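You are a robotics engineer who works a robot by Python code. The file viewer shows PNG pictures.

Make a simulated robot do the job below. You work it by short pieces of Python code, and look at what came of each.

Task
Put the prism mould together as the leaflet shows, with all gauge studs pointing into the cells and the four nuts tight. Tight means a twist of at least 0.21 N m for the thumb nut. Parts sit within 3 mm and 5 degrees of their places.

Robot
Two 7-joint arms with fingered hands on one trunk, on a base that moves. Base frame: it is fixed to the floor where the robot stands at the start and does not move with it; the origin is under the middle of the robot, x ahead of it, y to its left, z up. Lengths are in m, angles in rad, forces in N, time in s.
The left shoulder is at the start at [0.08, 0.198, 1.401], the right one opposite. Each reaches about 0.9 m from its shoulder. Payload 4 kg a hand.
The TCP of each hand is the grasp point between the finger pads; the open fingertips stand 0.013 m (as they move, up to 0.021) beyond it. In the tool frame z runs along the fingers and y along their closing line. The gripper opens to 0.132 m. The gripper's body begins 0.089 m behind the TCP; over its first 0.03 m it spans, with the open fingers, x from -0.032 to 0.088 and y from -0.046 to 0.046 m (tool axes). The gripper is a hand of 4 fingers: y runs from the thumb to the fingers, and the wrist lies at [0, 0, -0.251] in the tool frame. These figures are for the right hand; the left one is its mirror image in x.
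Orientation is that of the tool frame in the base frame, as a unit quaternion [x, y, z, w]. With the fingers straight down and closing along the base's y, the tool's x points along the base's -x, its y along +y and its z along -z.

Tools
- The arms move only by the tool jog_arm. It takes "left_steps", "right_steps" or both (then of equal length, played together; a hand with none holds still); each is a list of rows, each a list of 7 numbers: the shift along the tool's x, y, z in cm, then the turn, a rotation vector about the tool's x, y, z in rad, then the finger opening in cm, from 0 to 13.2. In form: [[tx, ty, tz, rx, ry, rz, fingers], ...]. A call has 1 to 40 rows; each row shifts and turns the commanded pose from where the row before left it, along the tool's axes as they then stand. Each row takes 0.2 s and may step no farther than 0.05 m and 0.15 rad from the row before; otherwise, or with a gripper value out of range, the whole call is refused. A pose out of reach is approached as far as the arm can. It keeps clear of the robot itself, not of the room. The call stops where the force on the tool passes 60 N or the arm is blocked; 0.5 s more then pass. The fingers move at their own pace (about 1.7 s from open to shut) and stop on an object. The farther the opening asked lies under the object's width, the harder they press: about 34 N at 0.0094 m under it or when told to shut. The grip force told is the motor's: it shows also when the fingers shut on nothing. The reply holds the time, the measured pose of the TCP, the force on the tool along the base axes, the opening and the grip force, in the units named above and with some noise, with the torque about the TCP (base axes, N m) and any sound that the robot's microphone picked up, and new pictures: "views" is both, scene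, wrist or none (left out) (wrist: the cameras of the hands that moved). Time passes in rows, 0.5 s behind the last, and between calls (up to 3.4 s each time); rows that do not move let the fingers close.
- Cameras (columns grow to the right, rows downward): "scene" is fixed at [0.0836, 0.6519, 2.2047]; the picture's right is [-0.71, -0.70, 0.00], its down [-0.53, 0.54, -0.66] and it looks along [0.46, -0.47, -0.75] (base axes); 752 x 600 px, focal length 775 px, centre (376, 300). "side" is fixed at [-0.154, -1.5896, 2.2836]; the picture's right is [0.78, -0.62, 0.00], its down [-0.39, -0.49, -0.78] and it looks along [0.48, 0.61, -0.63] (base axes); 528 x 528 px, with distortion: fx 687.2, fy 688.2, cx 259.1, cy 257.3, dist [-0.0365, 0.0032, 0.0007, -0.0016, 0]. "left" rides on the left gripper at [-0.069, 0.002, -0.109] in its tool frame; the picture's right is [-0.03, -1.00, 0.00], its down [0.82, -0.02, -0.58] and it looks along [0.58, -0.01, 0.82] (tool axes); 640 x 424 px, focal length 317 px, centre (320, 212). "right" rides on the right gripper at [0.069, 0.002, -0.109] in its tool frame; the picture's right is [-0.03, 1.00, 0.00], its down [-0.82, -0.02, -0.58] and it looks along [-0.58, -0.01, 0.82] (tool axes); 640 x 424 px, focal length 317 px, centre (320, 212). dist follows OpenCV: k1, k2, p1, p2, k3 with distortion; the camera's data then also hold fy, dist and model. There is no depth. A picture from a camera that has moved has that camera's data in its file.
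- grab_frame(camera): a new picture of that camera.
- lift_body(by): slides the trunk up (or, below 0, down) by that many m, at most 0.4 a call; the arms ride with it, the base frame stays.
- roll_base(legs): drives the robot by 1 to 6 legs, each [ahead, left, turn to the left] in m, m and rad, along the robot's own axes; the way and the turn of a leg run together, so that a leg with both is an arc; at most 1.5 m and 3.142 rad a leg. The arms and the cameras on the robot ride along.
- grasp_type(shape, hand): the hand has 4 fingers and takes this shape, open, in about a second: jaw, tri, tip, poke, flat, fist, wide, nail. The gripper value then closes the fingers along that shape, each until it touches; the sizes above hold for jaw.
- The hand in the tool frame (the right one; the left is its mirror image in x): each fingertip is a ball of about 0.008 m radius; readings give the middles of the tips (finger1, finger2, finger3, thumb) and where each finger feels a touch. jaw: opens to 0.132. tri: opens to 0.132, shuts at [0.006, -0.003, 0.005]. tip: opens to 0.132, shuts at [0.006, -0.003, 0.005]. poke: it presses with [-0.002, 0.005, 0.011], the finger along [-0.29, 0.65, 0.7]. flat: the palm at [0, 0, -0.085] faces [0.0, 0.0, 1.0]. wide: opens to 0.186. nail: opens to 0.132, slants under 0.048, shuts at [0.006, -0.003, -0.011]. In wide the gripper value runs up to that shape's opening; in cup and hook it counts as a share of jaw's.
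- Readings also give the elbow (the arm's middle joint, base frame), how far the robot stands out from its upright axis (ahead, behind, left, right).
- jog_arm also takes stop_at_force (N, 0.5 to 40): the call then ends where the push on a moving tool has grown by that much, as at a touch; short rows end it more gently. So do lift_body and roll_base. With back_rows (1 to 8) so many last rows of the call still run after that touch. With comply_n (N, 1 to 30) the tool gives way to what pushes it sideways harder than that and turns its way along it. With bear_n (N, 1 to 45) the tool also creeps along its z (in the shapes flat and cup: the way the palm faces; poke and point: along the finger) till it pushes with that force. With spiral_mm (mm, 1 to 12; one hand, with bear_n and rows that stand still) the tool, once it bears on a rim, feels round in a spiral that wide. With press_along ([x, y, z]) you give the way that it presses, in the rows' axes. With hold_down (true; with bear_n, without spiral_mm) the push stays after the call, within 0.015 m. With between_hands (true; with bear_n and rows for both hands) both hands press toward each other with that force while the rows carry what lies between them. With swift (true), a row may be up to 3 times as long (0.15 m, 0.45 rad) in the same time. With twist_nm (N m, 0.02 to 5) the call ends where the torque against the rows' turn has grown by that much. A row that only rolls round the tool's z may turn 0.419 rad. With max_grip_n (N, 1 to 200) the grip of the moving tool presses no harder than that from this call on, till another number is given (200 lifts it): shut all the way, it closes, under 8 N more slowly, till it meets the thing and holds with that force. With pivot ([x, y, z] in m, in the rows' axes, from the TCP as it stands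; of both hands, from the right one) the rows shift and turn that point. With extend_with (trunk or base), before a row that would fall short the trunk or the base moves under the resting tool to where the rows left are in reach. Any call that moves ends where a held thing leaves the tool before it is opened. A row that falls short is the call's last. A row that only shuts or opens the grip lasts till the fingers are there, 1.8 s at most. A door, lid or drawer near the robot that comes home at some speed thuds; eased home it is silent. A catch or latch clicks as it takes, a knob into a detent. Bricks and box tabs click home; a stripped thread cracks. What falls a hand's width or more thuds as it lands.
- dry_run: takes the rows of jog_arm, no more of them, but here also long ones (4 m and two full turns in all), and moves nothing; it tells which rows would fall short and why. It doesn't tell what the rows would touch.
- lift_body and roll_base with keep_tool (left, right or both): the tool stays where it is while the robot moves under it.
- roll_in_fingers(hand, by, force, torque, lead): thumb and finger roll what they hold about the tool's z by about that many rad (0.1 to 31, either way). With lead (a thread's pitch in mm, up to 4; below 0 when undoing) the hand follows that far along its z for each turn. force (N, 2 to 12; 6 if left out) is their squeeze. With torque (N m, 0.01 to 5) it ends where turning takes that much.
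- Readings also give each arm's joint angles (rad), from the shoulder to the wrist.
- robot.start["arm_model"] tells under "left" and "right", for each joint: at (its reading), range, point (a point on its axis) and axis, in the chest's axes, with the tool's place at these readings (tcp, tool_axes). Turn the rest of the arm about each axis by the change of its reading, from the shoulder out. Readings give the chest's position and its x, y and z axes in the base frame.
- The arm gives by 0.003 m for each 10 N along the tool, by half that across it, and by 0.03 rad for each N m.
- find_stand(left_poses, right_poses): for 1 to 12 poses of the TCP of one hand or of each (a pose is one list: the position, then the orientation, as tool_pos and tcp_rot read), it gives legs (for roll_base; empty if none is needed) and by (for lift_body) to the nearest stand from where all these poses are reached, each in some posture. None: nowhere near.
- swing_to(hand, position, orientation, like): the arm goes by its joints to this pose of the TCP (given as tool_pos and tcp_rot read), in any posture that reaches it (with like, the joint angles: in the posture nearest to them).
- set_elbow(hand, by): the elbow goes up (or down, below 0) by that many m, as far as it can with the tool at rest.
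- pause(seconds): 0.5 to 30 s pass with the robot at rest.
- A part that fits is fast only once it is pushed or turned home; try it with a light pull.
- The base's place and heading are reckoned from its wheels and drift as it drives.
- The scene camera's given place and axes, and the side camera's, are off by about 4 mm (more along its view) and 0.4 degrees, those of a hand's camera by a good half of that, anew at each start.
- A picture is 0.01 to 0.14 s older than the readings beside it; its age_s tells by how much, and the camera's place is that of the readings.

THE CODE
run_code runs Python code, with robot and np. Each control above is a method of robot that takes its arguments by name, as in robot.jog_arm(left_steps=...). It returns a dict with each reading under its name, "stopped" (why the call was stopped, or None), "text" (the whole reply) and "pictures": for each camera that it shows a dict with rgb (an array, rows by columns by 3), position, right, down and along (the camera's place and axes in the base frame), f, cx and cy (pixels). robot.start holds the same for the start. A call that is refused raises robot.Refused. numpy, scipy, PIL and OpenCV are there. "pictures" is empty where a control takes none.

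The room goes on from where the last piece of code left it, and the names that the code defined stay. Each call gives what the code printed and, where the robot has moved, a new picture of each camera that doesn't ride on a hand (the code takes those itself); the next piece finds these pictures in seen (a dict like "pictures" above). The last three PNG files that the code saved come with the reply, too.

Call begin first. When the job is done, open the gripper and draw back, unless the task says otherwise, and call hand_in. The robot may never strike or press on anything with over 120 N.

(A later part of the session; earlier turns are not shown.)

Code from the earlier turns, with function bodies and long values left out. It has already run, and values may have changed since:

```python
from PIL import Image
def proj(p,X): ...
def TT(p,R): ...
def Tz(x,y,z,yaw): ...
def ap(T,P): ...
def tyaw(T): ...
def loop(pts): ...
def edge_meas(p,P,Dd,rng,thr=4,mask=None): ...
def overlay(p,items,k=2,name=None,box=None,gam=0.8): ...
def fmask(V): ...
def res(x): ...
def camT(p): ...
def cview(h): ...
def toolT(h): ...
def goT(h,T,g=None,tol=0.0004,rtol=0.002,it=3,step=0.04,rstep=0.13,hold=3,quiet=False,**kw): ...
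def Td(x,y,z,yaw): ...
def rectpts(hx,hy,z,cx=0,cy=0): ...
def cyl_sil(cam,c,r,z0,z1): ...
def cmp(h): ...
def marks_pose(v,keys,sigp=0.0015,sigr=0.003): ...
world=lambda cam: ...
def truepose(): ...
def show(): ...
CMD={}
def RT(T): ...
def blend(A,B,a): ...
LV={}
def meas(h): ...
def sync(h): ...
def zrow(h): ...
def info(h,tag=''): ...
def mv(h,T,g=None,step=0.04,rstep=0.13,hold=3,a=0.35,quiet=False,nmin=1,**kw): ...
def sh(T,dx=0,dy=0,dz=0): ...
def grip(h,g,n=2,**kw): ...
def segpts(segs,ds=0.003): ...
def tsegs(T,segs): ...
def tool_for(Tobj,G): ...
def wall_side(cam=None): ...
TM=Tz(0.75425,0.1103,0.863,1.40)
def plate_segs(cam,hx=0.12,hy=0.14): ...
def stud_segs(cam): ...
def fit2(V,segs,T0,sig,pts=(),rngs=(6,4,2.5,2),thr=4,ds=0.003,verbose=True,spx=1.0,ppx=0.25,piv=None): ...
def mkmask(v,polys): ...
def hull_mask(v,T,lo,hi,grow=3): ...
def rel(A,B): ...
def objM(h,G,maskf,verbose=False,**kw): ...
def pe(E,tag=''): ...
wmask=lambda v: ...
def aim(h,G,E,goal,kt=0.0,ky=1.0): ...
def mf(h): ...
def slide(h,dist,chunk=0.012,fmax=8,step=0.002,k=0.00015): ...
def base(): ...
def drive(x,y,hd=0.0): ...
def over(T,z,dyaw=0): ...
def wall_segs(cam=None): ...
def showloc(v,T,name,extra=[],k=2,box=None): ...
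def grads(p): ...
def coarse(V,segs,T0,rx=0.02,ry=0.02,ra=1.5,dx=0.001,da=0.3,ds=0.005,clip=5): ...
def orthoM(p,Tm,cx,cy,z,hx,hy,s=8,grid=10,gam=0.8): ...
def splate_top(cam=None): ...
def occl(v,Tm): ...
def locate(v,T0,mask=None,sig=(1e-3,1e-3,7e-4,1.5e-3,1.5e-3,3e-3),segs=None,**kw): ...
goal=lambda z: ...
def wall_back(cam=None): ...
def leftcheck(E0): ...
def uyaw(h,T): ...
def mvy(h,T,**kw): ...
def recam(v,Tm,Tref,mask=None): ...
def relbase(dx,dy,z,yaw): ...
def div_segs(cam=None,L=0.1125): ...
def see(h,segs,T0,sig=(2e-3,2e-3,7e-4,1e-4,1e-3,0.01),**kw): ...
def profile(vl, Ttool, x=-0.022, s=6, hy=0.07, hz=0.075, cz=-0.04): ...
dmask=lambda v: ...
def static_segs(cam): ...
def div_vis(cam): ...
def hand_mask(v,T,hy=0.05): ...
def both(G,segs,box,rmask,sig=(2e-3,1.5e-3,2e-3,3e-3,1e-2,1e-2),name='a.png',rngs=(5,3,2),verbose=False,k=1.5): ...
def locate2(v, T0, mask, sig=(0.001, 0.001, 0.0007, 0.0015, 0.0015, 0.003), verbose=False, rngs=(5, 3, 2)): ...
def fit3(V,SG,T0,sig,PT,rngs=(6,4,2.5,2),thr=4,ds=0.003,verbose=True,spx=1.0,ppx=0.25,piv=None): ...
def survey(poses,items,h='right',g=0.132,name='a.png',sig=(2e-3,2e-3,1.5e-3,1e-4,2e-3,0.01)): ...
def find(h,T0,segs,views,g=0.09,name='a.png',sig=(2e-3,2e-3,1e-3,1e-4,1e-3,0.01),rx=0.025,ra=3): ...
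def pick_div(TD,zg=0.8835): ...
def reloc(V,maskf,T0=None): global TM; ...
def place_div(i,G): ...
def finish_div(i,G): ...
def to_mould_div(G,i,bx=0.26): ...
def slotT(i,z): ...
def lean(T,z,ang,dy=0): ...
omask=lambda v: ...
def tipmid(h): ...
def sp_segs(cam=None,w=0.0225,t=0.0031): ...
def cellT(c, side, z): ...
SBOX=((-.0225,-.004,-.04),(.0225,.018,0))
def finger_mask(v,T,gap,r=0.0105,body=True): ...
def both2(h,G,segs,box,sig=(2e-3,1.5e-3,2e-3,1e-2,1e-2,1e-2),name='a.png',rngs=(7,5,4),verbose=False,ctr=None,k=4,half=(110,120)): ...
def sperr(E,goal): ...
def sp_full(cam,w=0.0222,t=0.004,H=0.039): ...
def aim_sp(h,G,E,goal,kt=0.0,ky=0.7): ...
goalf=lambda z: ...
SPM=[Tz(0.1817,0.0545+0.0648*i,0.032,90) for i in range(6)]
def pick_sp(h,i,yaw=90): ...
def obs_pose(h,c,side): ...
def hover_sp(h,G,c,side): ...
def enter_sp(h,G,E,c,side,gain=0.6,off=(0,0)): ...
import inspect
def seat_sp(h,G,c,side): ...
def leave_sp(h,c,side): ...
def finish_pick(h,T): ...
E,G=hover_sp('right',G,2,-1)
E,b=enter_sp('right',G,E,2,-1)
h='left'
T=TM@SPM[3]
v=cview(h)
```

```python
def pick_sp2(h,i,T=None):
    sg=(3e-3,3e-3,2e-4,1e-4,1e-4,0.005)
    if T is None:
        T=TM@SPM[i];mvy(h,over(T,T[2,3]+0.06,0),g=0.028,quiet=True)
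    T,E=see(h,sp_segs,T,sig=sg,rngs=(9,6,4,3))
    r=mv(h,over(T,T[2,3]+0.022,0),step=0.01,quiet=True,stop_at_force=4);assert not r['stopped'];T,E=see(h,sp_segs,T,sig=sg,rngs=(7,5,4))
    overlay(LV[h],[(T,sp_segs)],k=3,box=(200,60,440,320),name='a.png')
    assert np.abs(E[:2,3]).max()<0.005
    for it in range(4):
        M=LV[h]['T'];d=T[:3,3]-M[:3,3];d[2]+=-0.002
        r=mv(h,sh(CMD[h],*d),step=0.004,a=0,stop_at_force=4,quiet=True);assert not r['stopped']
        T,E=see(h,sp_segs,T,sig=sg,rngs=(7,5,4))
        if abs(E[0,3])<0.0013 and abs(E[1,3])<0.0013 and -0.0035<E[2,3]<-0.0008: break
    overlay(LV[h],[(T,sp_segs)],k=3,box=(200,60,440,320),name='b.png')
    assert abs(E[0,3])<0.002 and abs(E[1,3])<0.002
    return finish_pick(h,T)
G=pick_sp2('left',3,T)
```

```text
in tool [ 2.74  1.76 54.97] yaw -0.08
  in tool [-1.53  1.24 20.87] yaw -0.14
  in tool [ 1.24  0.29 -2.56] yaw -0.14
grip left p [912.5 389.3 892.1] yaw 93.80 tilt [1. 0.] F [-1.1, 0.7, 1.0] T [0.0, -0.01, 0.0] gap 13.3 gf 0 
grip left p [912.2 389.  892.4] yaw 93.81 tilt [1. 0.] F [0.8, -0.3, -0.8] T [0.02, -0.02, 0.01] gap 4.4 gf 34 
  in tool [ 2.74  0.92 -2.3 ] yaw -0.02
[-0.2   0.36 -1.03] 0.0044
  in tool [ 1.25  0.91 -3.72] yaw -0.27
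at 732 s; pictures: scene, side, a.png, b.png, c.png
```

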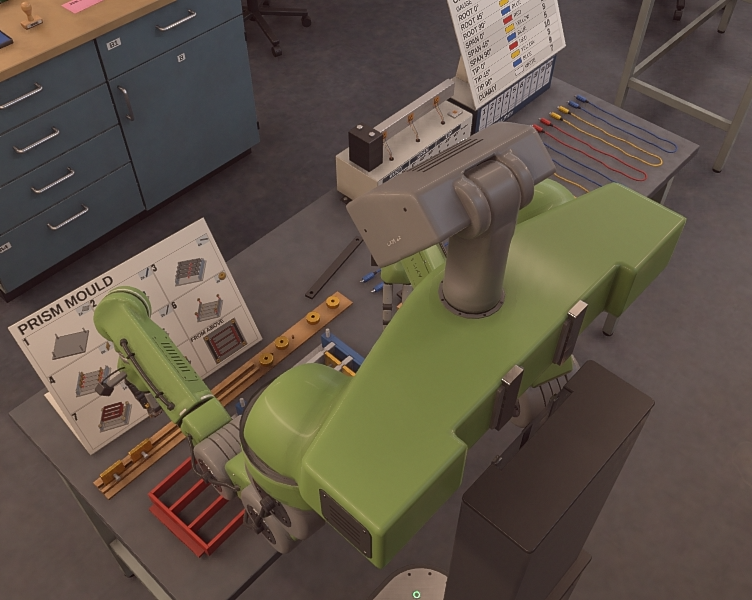

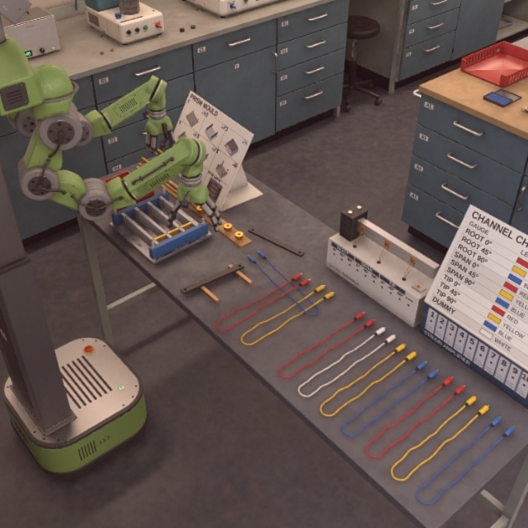

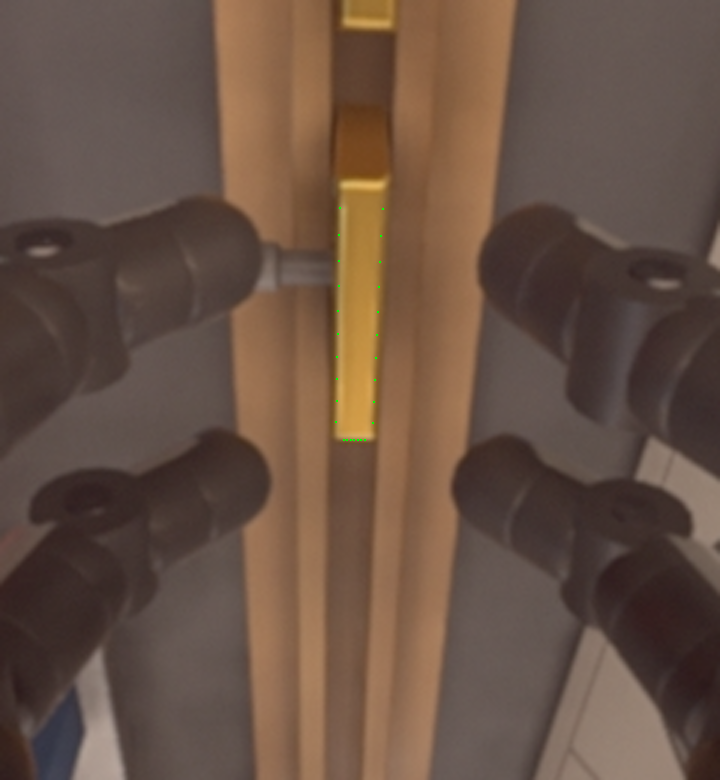

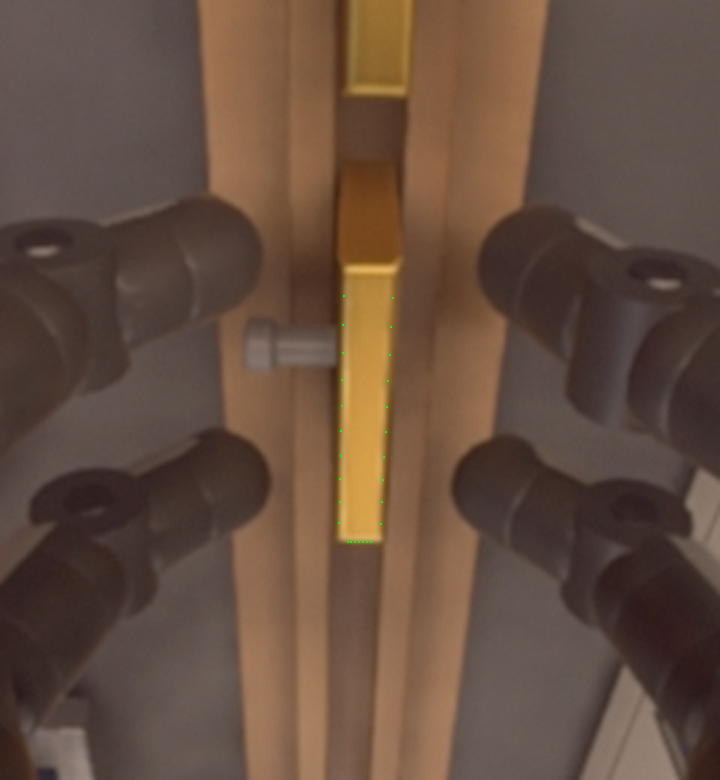

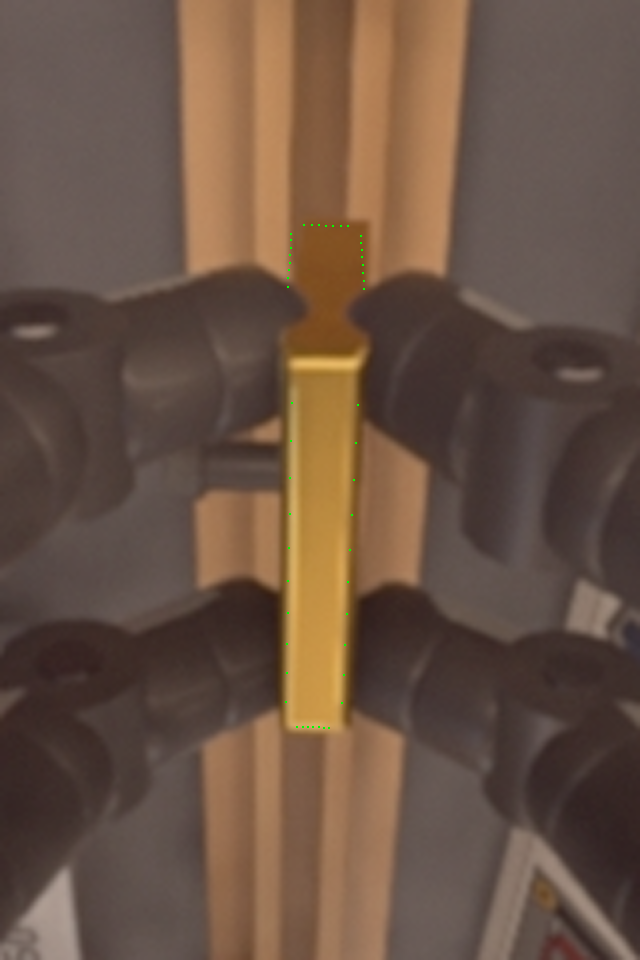

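```python
h='left';c=1;side=1
goalf=lambda z:cellT(c,side,z)
print(tool_for(TM@goalf(0.125),G).round(3), uyaw(h,tool_for(TM@goalf(0.125),G)))
mv(h,tool_for(TM@goalf(0.125),G),step=0.03,rstep=0.1)
r=mv(h,tool_for(TM@goalf(0.092),G),step=0.008,stop_at_force=3,hold=3);assert not r['stopped']
mv('right',obs_pose(h,c,side),hold=5,g=0.132)
E,G=both2(h,G,sp_full,SBOX,sig=(2e-3,1.5e-3,2e-3,1e-2,1e-2,1e-2),verbose=True);b,D=sperr(E,goalf(0));print(G.round(4))
```

```text
[[ 0.997  0.073  0.002  0.741]
 [ 0.073 -0.997 -0.003  0.215]
 [ 0.002  0.003 -1.     0.984]
 [ 0.     0.     0.     1.   ]] 184.1836870514813
 left p [741.8 216.6 986.5] yaw -175.89 tilt [-4. -4.] F [0.8, 0.6, -1.7] T [0.0, -0.02, 0.02] gap 4.5 gf 34 
 left p [739.5 215.6 950.6] yaw -175.93 tilt [ 4. -2.] F [0.0, 0.3, -0.7] T [-0.03, -0.03, 0.03] gap 4.4 gf 34 
 right p [752.9  40.4 964.3] yaw 93.85 tilt [-17. 203.] F [-0.4, 0.4, -0.3] T [0.0, -0.03, -0.01] gap 130.7 gf 0 
  fit: n 332 pts 2 inl 206 med 0.56 dx mm [-0.39  1.    1.77] deg [-0.02  0.05 -0.07] sd [0.19 0.22 0.21 0.05 0.06 0.03]
  fit: n 832 pts 1 inl 573 med 0.43 dx mm [0.35 1.03 0.15] deg [-0.01  0.03  0.01] sd [0.16 0.1  0.15 0.04 0.04 0.03]
  fit: n 82 pts 0 inl 70 med 0.24 dx mm [ 1.3  -0.21  2.32] deg [-1.2  -0.17 -0.19] sd [0.28 0.1  0.22 0.34 0.49 0.34]
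  bottom mm [ 2.6  -1.06 52.92] rot deg [-1.27  0.04 -0.2 ]
[[-1.     -0.0082  0.004  -0.    ]
 [-0.0081  0.9997  0.0244  0.0007]
 [-0.0042  0.0243 -0.9997 -0.006 ]
 [ 0.      0.      0.      1.    ]]
at 742 s; pictures: scene, side, a.png
```

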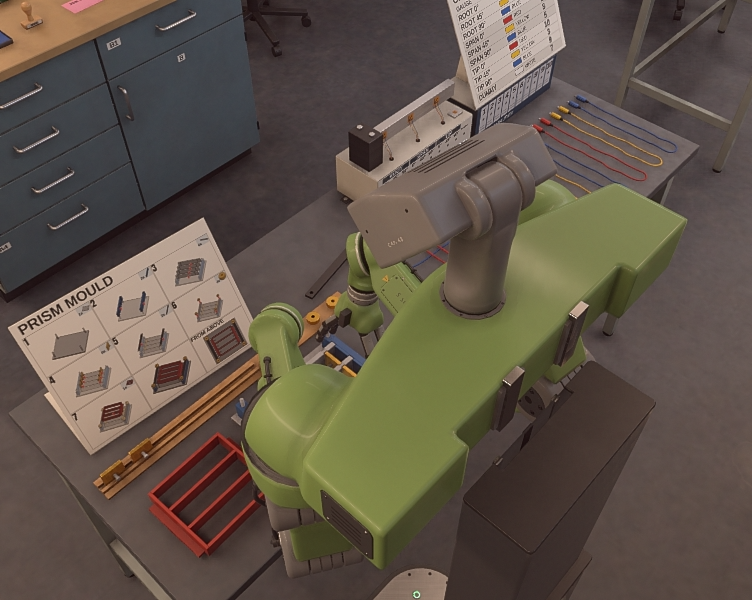

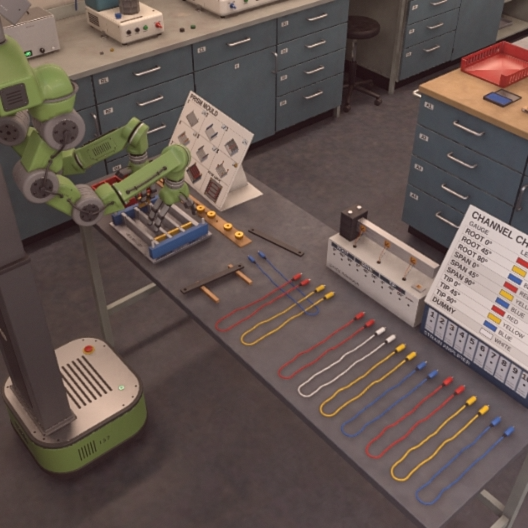

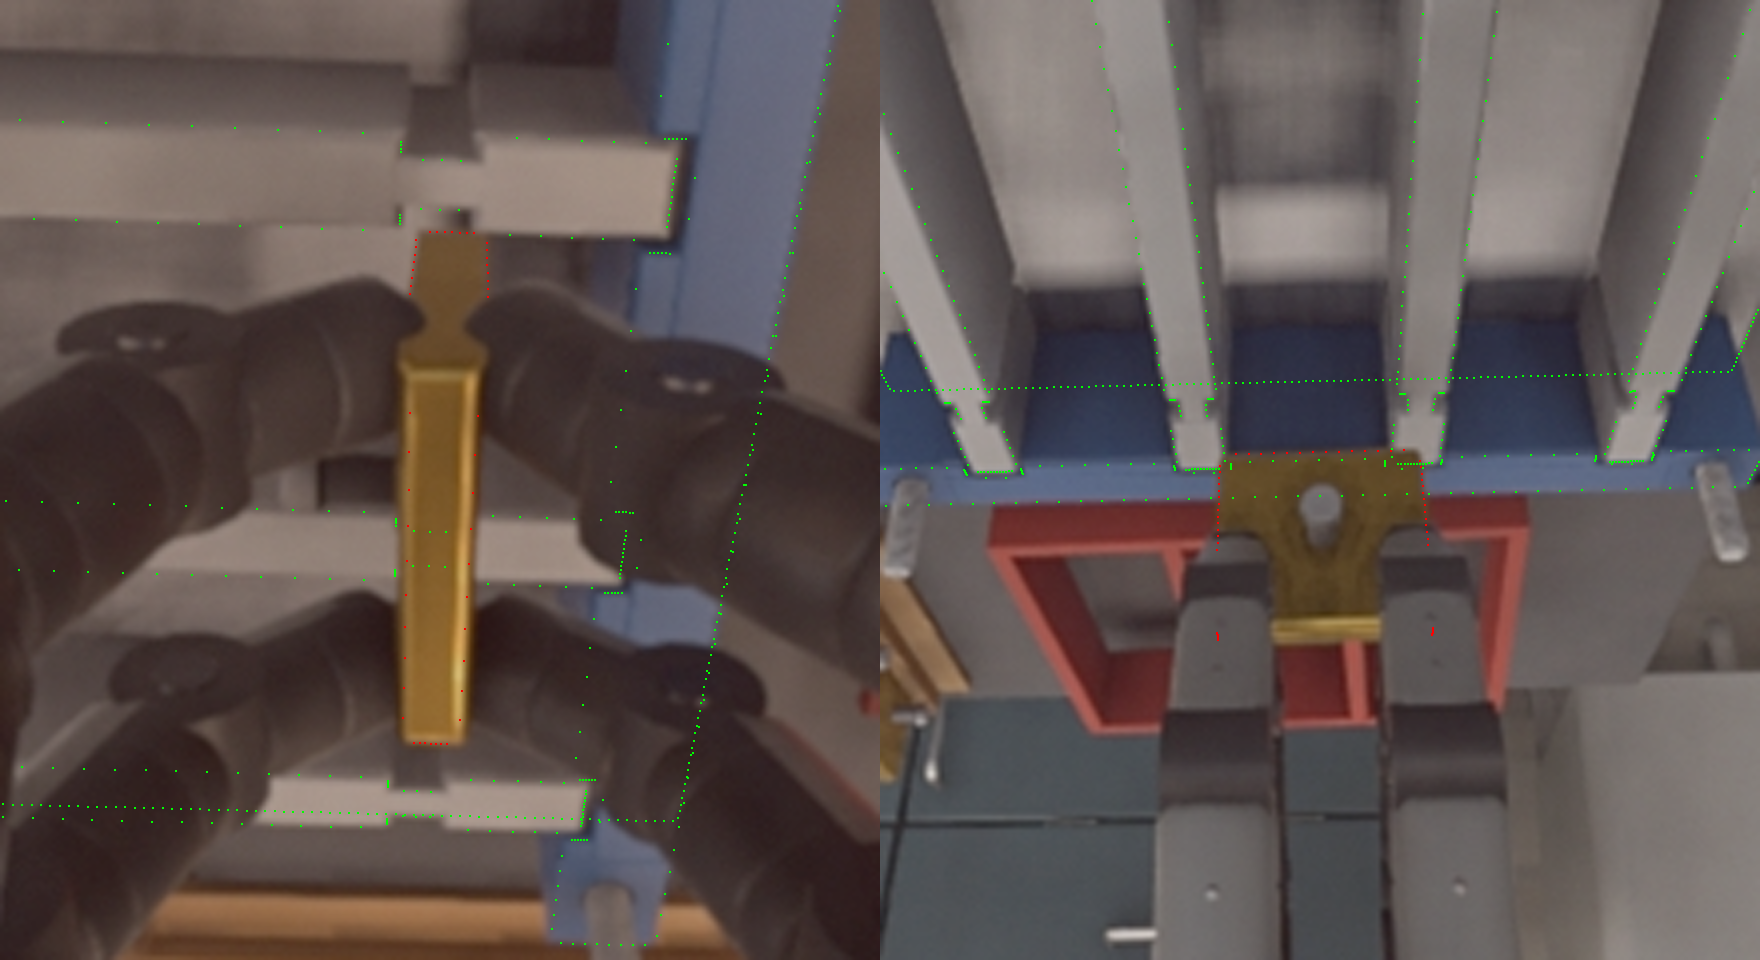

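```python
for z,kt in((0.087,0.8),(0.0845,0.0),(0.0818,0)):
    r=mv(h,aim_sp(h,G,E,goalf(z),kt=kt),step=0.003,a=0,stop_at_force=3,hold=3,quiet=True);assert not r['stopped']
    E,G=both2(h,G,sp_full,SBOX,sig=(7e-4,5e-4,7e-4,5e-3,3e-3,5e-3),rngs=(4,3),k=7,half=(65,75));b,D=sperr(E,goalf(0));print((G[:3,3]*1000).round(1))
```

```text
bottom mm [-0.14 -1.02 48.45] rot deg [-0.42  0.2  -0.11]
[-0.   0.8 -6. ]
  bottom mm [ 0.03  0.56 45.01] rot deg [-0.56  0.19 -0.11]
[-0.1  0.7 -6.1]
  bottom mm [-1.07 -0.46 41.52] rot deg [-0.62  0.14  0.39]
[-0.2  0.7 -6.1]
at 745 s; pictures: scene, side, a.png
```

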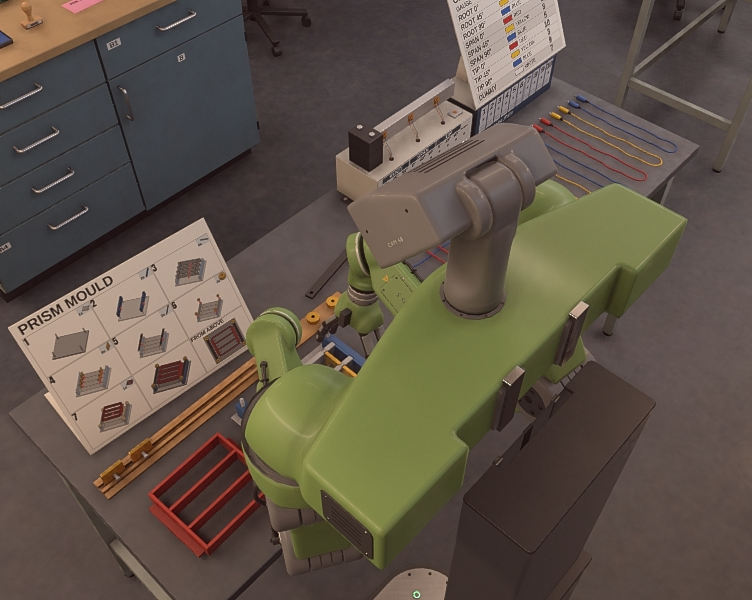

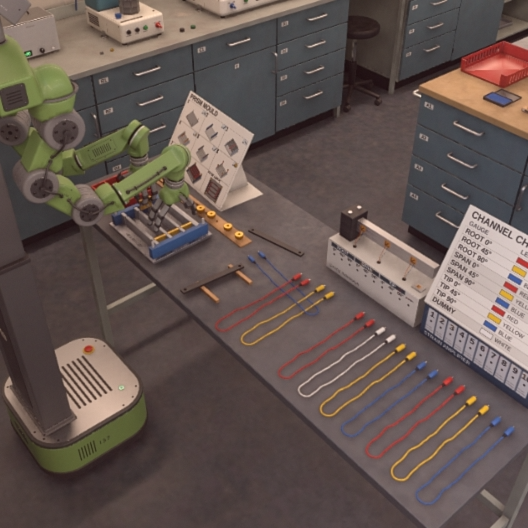

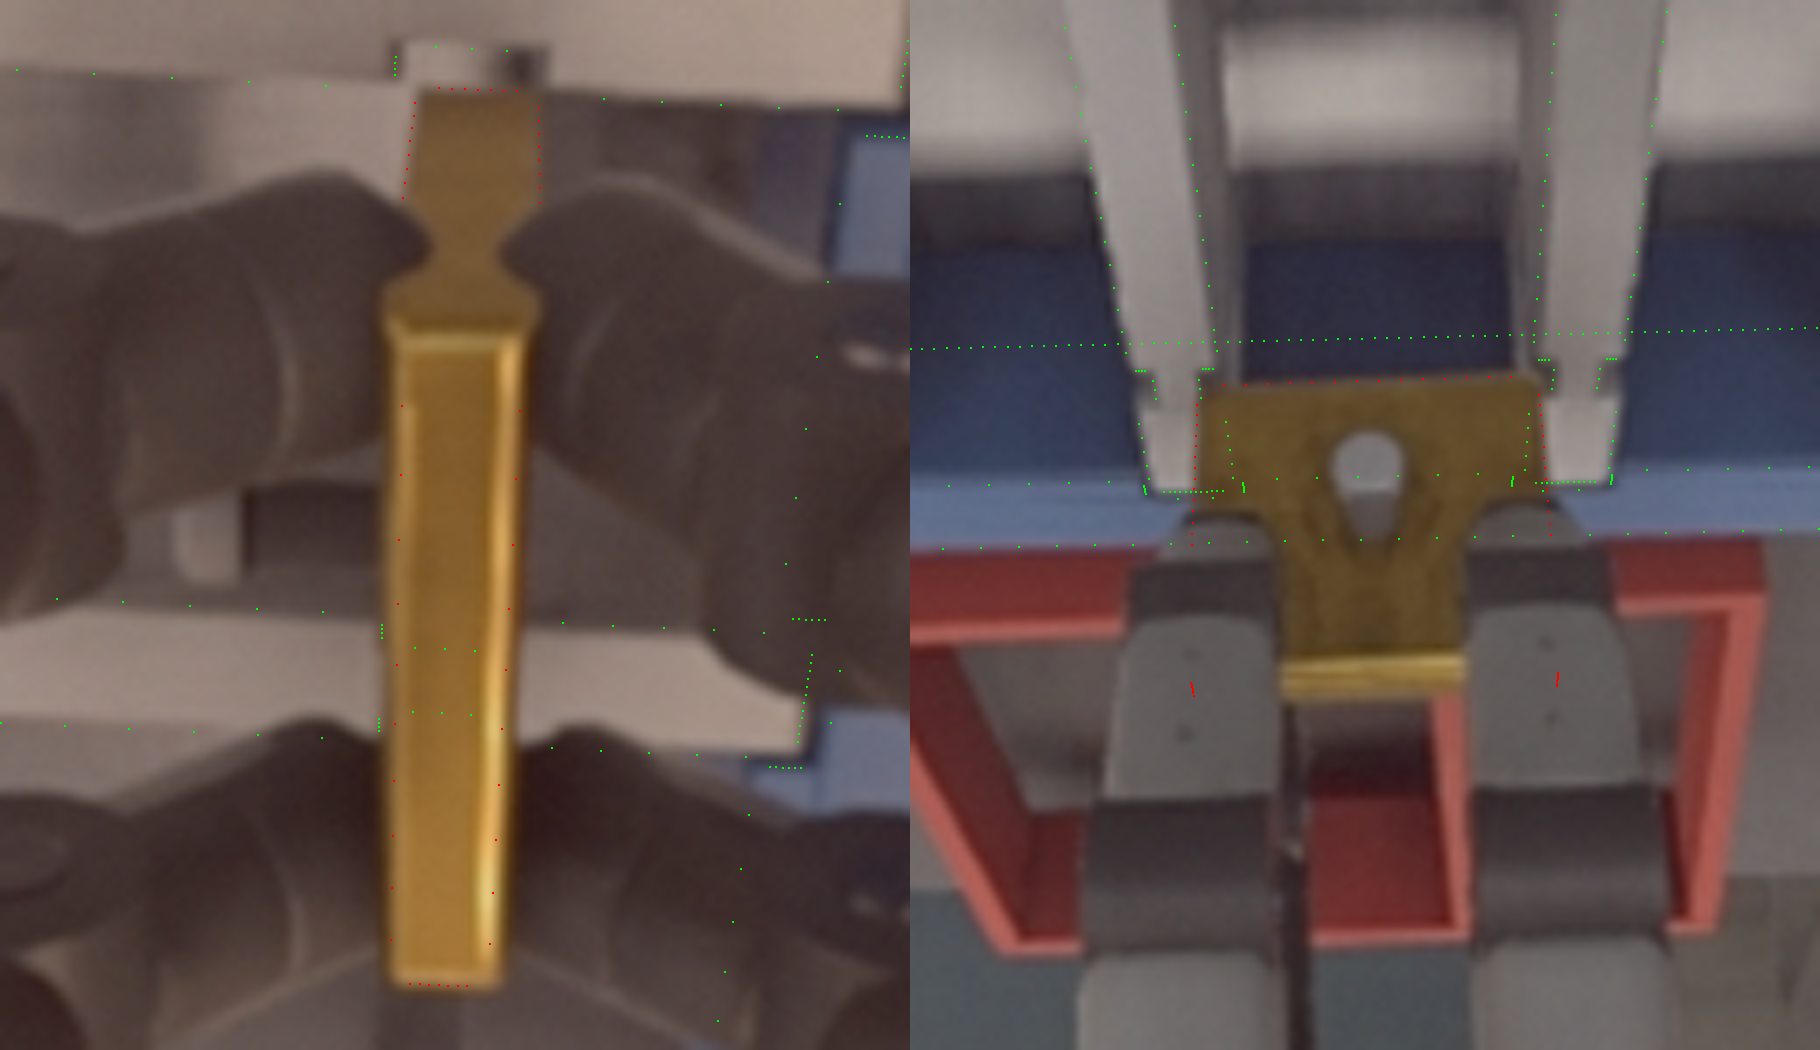

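```python
def seat_sp(h,G,c,side):
    zt=0.0558 if h=='right' else 0.0572
    z=meas(h)[2,3]-TM[2,3];st=slide(h,z-zt,chunk=0.006,fmax=6)
    z=meas(h)[2,3]-TM[2,3];assert z<zt+0.004,z
    grip(h,0.0135,n=2);grip(h,0.020,n=4)
    print('weight',mf(h))
    r=mv(h,sh(CMD[h],dz=0.012),step=0.004,hold=3,quiet=True);print('weight',mf(h))
    vr=cview('right');vl=cview('left');ims=[]
    for w in(vr,vl):
        u,v_=proj(w,ap(TM,cellT(c,side,0.03)[:3,3]))[0];u=int(np.clip(u,110,530));v_=int(np.clip(v_,110,314))
        ims.append(overlay(w,[(TM@cellT(c,side,0.04),sp_segs)],k=3,box=(u-110,v_-110,u+110,v_+110)))
    Image.fromarray(np.hstack(ims)).save('b.png')
E,b=enter_sp(h,G,E,c,side)
if b[2]<0.0385: seat_sp(h,G,c,side)
```

```text
left p [743.6 214.9 930.9] yaw -175.49 tilt [  8. -18.] F [-0.1, -0.2, -1.2] T [0.0, -0.02, -0.02] gap 4.5 gf 34 
  bottom mm [-0.48  0.41 33.85] rot deg [-0.62  0.14  0.47]
 left p [743.2 215.  926.3] yaw -175.38 tilt [  8. -19.] F [0.1, -0.1, -1.2] T [0.01, 0.01, -0.03] gap 4.5 gf 34 
 left p [743.5 214.6 921. ] yaw -175.43 tilt [  7. -19.] F [0.0, -0.2, -1.1] T [-0.03, 0.05, 0.01] gap 4.5 gf 33 
grip left p [744.6 214.7 919.9] yaw -175.42 tilt [  7. -17.] F [0.3, 0.1, 0.2] T [-0.04, -0.01, 0.02] gap 13.5 gf 0 
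grip left p [744.2 214.6 919.8] yaw -175.42 tilt [  7. -17.] F [0.3, 0.1, -0.6] T [-0.03, 0.01, 0.0] gap 21.4 gf 0 
weight [-0.06  0.06 -0.12]
weight [-0.32 -0.01  0.22]
at 754 s; pictures: scene, side, a.png, b.png
```

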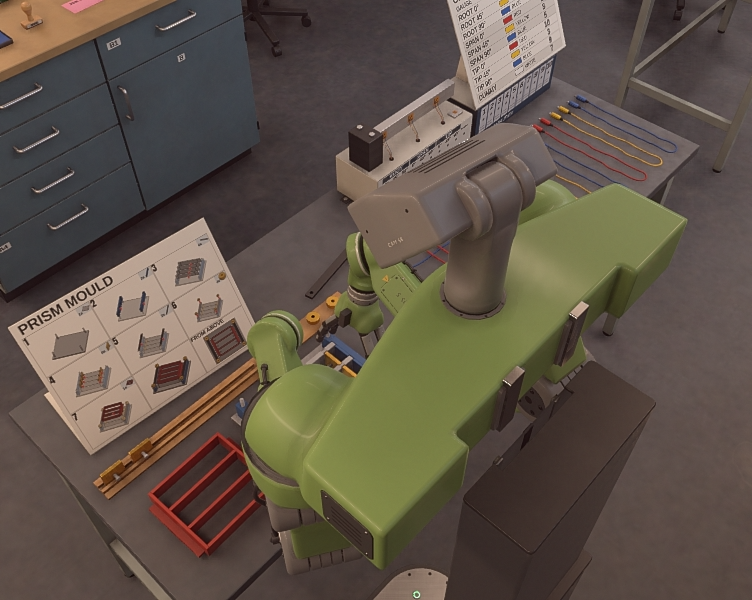

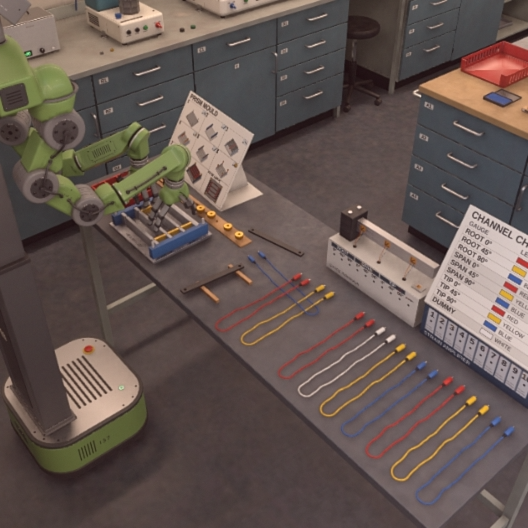

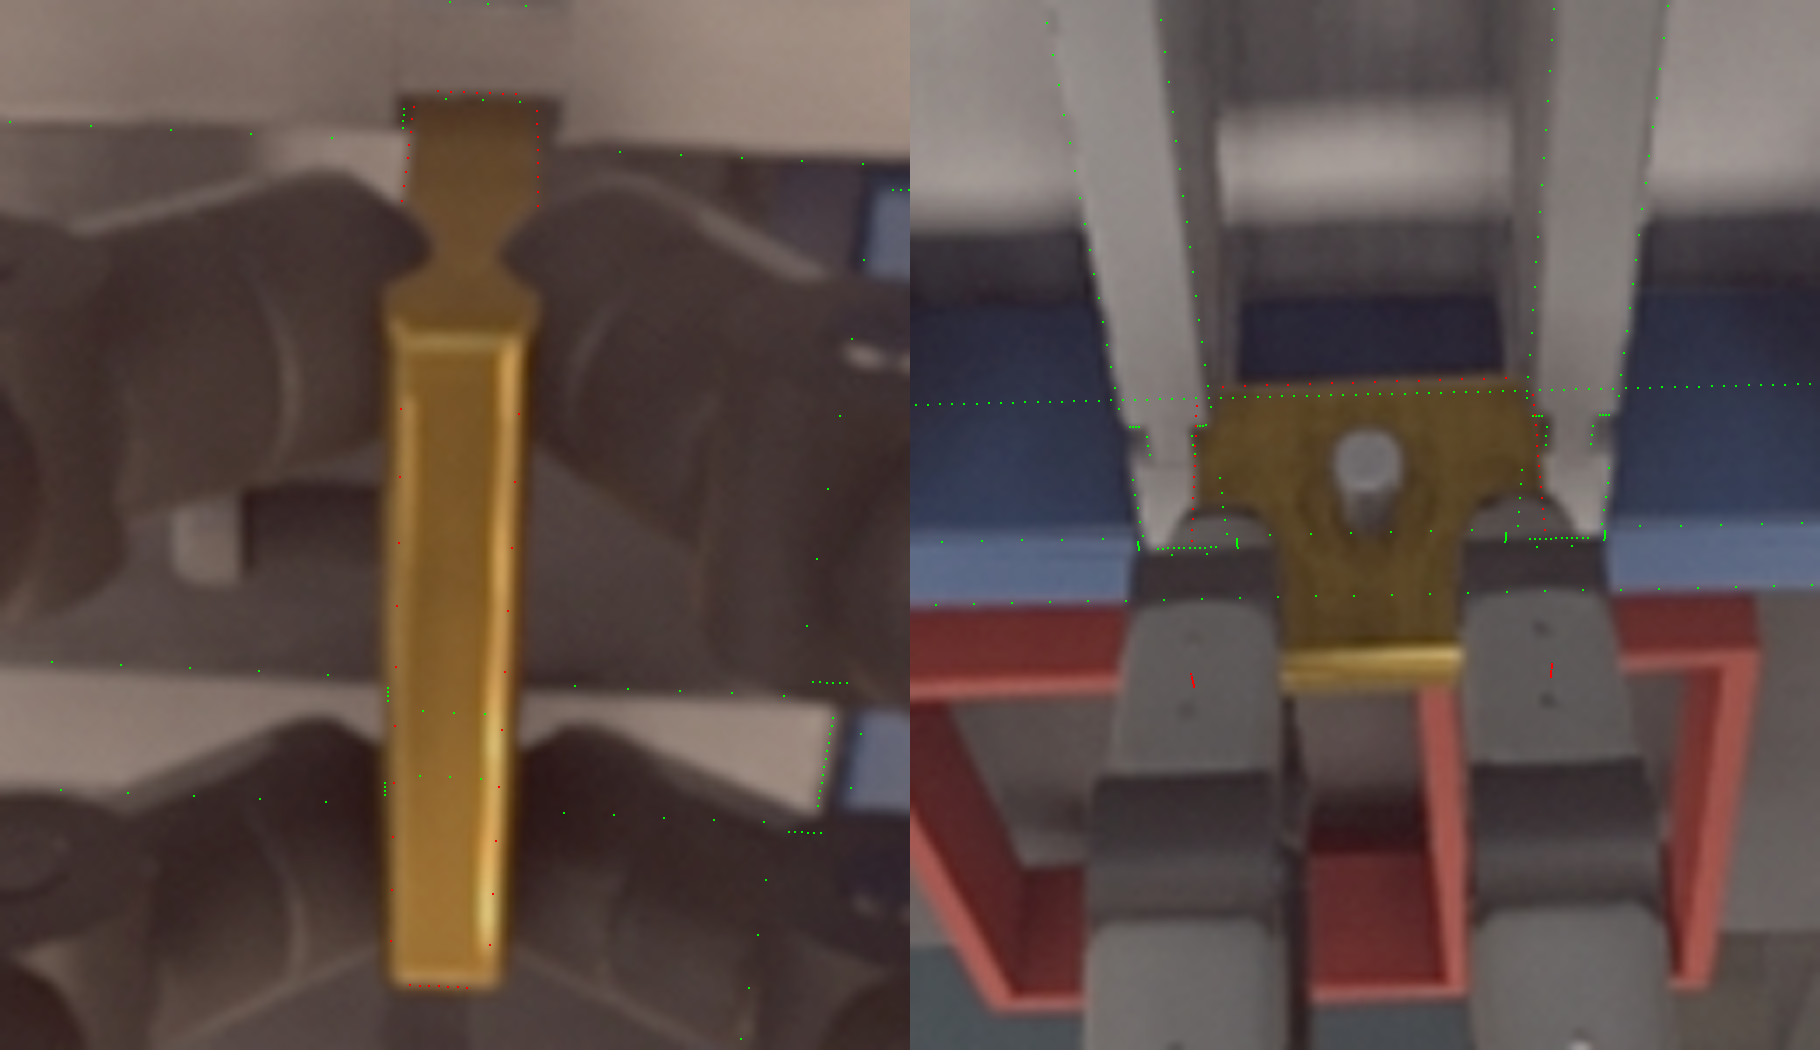

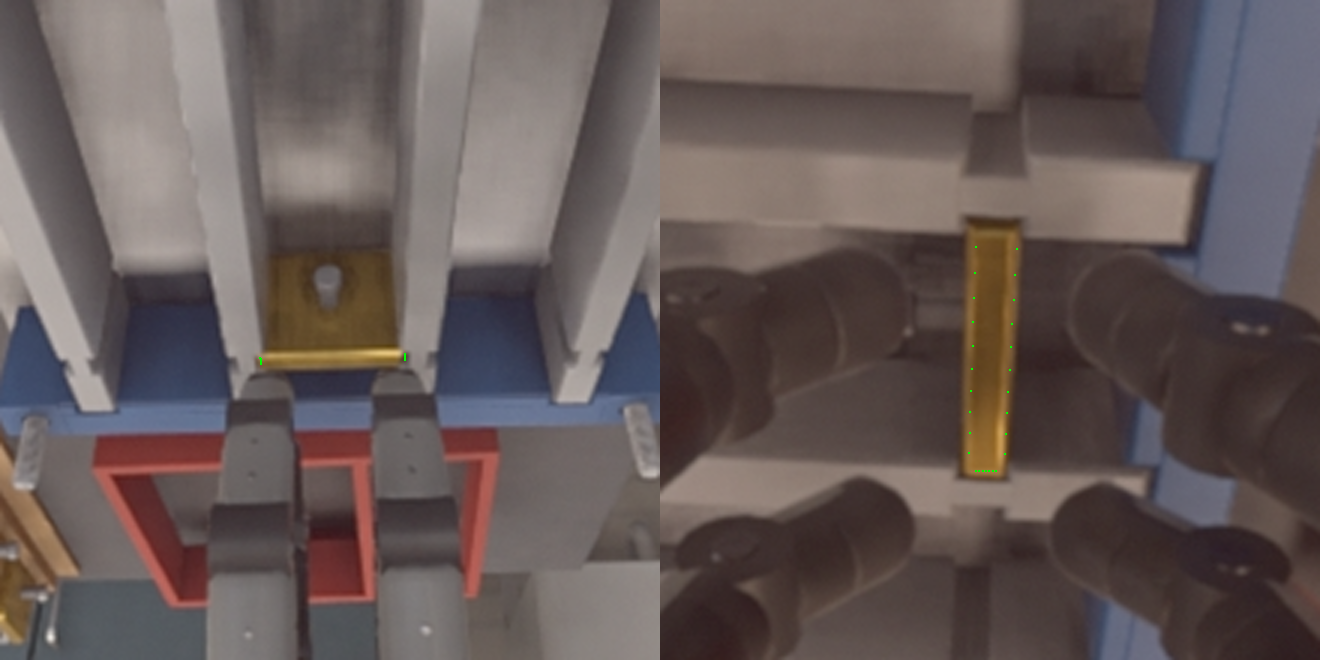

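```python
leave_sp(h,c,side)
def hover_sp2(h,G,c,side):
    o='left' if h=='right' else 'right';goalf=lambda z:cellT(c,side,z)
    mv(h,tool_for(TM@goalf(0.125),G),step=0.03,rstep=0.1,quiet=True)
    r=mv(h,tool_for(TM@goalf(0.092),G),step=0.008,stop_at_force=3,hold=3,quiet=True);assert not r['stopped']
    mv(o,obs_pose(h,c,side),hold=5,quiet=True,g=0.132)
    E,G=both2(h,G,sp_full,SBOX,sig=(2e-3,1.5e-3,2e-3,1e-2,1e-2,1e-2));b,D=sperr(E,goalf(0));assert np.abs(b[:2]).max()<0.006
    for z,kt in((0.087,0.8),(0.0845,0.0),(0.0822,0)):
        r=mv(h,aim_sp(h,G,E,goalf(z),kt=kt),step=0.003,a=0,stop_at_force=3,hold=3,quiet=True);assert not r['stopped']
        E,G=both2(h,G,sp_full,SBOX,sig=(7e-4,5e-4,7e-4,5e-3,3e-3,5e-3),rngs=(4,3),k=6,half=(60,70));b,D=sperr(E,goalf(0))
    return E,G
mv(h,TM@Td(0.12,0.25,0.125,100),quiet=True)
G=pick_sp2('left',4)
c=0
E,G=hover_sp2(h,G,c,side)
```

```text
in tool [ 2.48  1.08 62.2 ] yaw 0.12
  in tool [-2.13  0.59 23.52] yaw -0.03
  in tool [ 2.21  0.09 -2.68] yaw -0.04
  in tool [-1.69  0.58 -4.12] yaw -0.06
  in tool [ 0.15  0.43 -1.48] yaw -0.09
grip left p [908.7 452.2 894. ] yaw 93.61 tilt [-3.  1.] F [0.8, 0.5, 0.2] T [-0.02, 0.0, -0.03] gap 11.7 gf 0 
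grip left p [908.7 452.2 893.3] yaw 93.62 tilt [-2.  0.] F [0.1, 0.4, 0.7] T [0.0, 0.02, -0.01] gap 4.6 gf 34 
  in tool [ 1.15  0.98 -1.97] yaw 0.32
[-0.1  -0.03 -1.19] 0.0046
  in tool [ 0.31  0.84 -3.03] yaw -0.07
  bottom mm [ 0.18 -1.72 51.92] rot deg [-1.18  0.53  0.5 ]
  bottom mm [ 1.04  0.68 48.52] rot deg [ 0.17 -0.04  0.07]
  bottom mm [ 0.22  0.41 45.77] rot deg [0.15 0.04 0.09]
  bottom mm [ 0.39  0.29 42.57] rot deg [0.08 0.04 0.13]
at 784 s; pictures: scene, side, b.png, c.png, a.png
```

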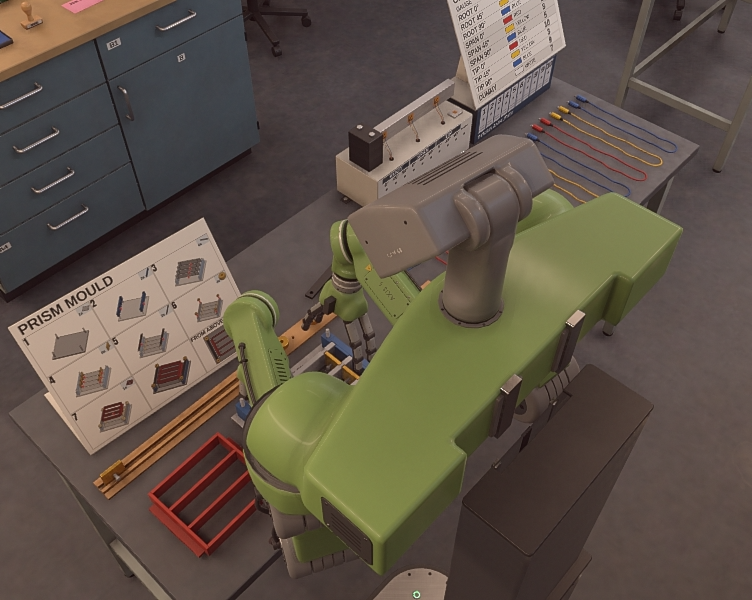

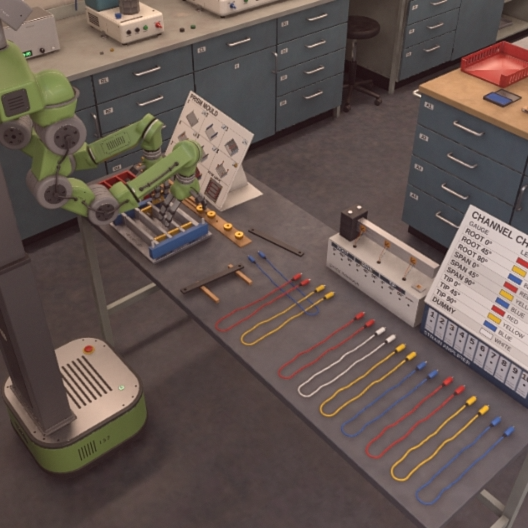

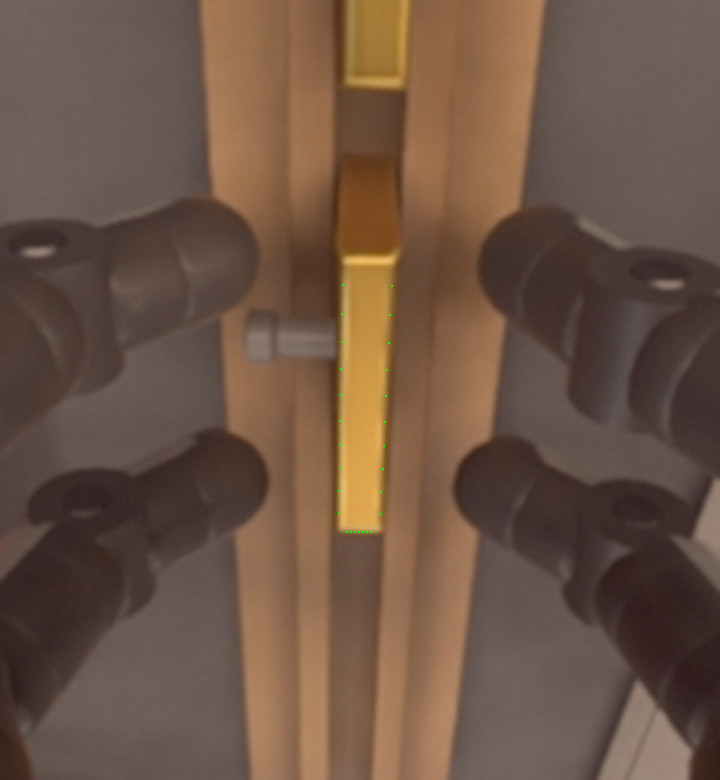

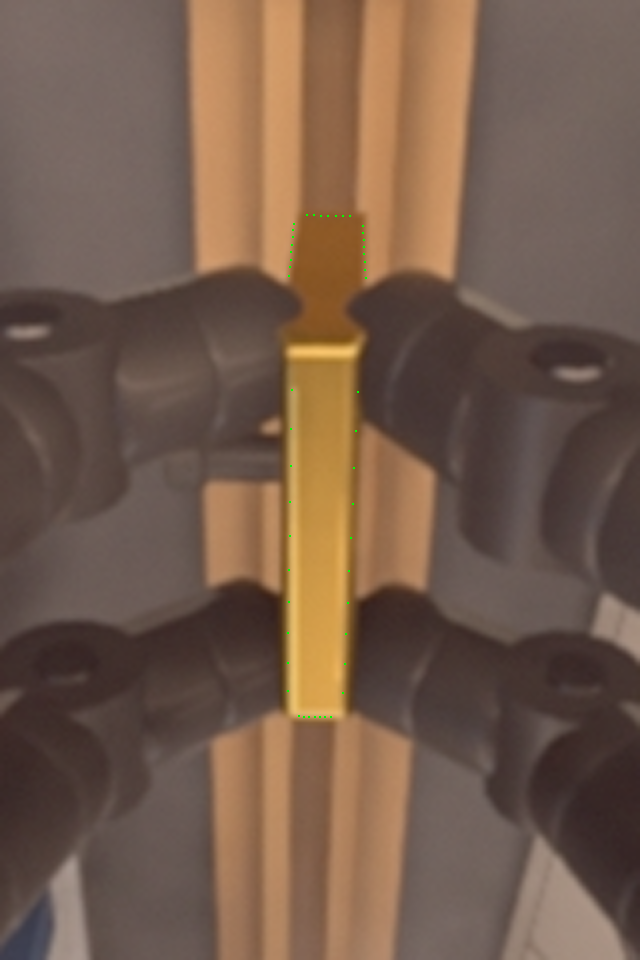

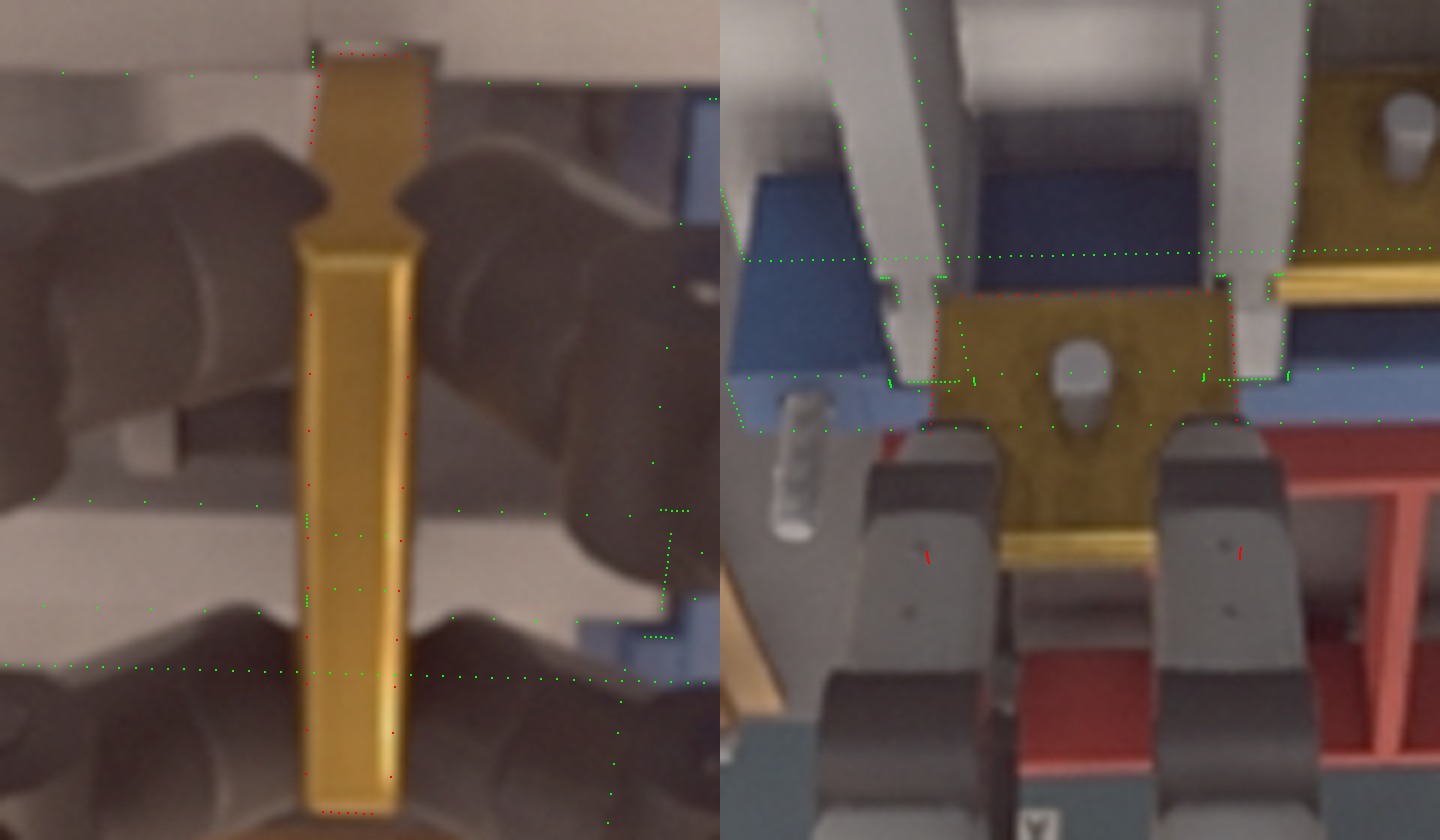

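```python
E,b=enter_sp(h,G,E,c,side)
if b[2]<0.0385: seat_sp(h,G,c,side)
import os
os.remove('a.png')
```

```text
left p [794.7 219.1 933. ] yaw -177.18 tilt [ -3. -31.] F [0.2, -1.5, -0.6] T [-0.07, -0.05, -0.03] gap 4.6 gf 34 
  bottom mm [-0.19 -0.08 33.61] rot deg [0.23 0.07 0.14]
 left p [795.  219.  925.5] yaw -177.05 tilt [ -4. -30.] F [0.9, -1.3, -1.3] T [-0.04, -0.02, -0.05] gap 5.0 gf 34 
 left p [795.  218.8 920.3] yaw -177.10 tilt [ -6. -30.] F [-0.8, -0.6, -0.8] T [0.01, 0.02, 0.0] gap 5.1 gf 34 
 left p [795.7 218.1 918.7] yaw -177.08 tilt [ -4. -29.] F [0.7, 0.3, -1.5] T [0.01, 0.04, 0.0] gap 5.1 gf 34 
grip left p [795.6 217.9 919.1] yaw -177.07 tilt [ -4. -30.] F [-0.2, -0.3, 0.0] T [0.0, 0.0, -0.05] gap 13.6 gf 0 
grip left p [795.5 217.9 919. ] yaw -177.07 tilt [ -4. -30.] F [-0.2, -0.4, -0.6] T [0.02, 0.01, -0.03] gap 21.5 gf 0 
weight [ 0.    0.02 -0.06]
weight [-0.04 -0.21 -0.27]
at 795 s; pictures: scene, side, b.png
```

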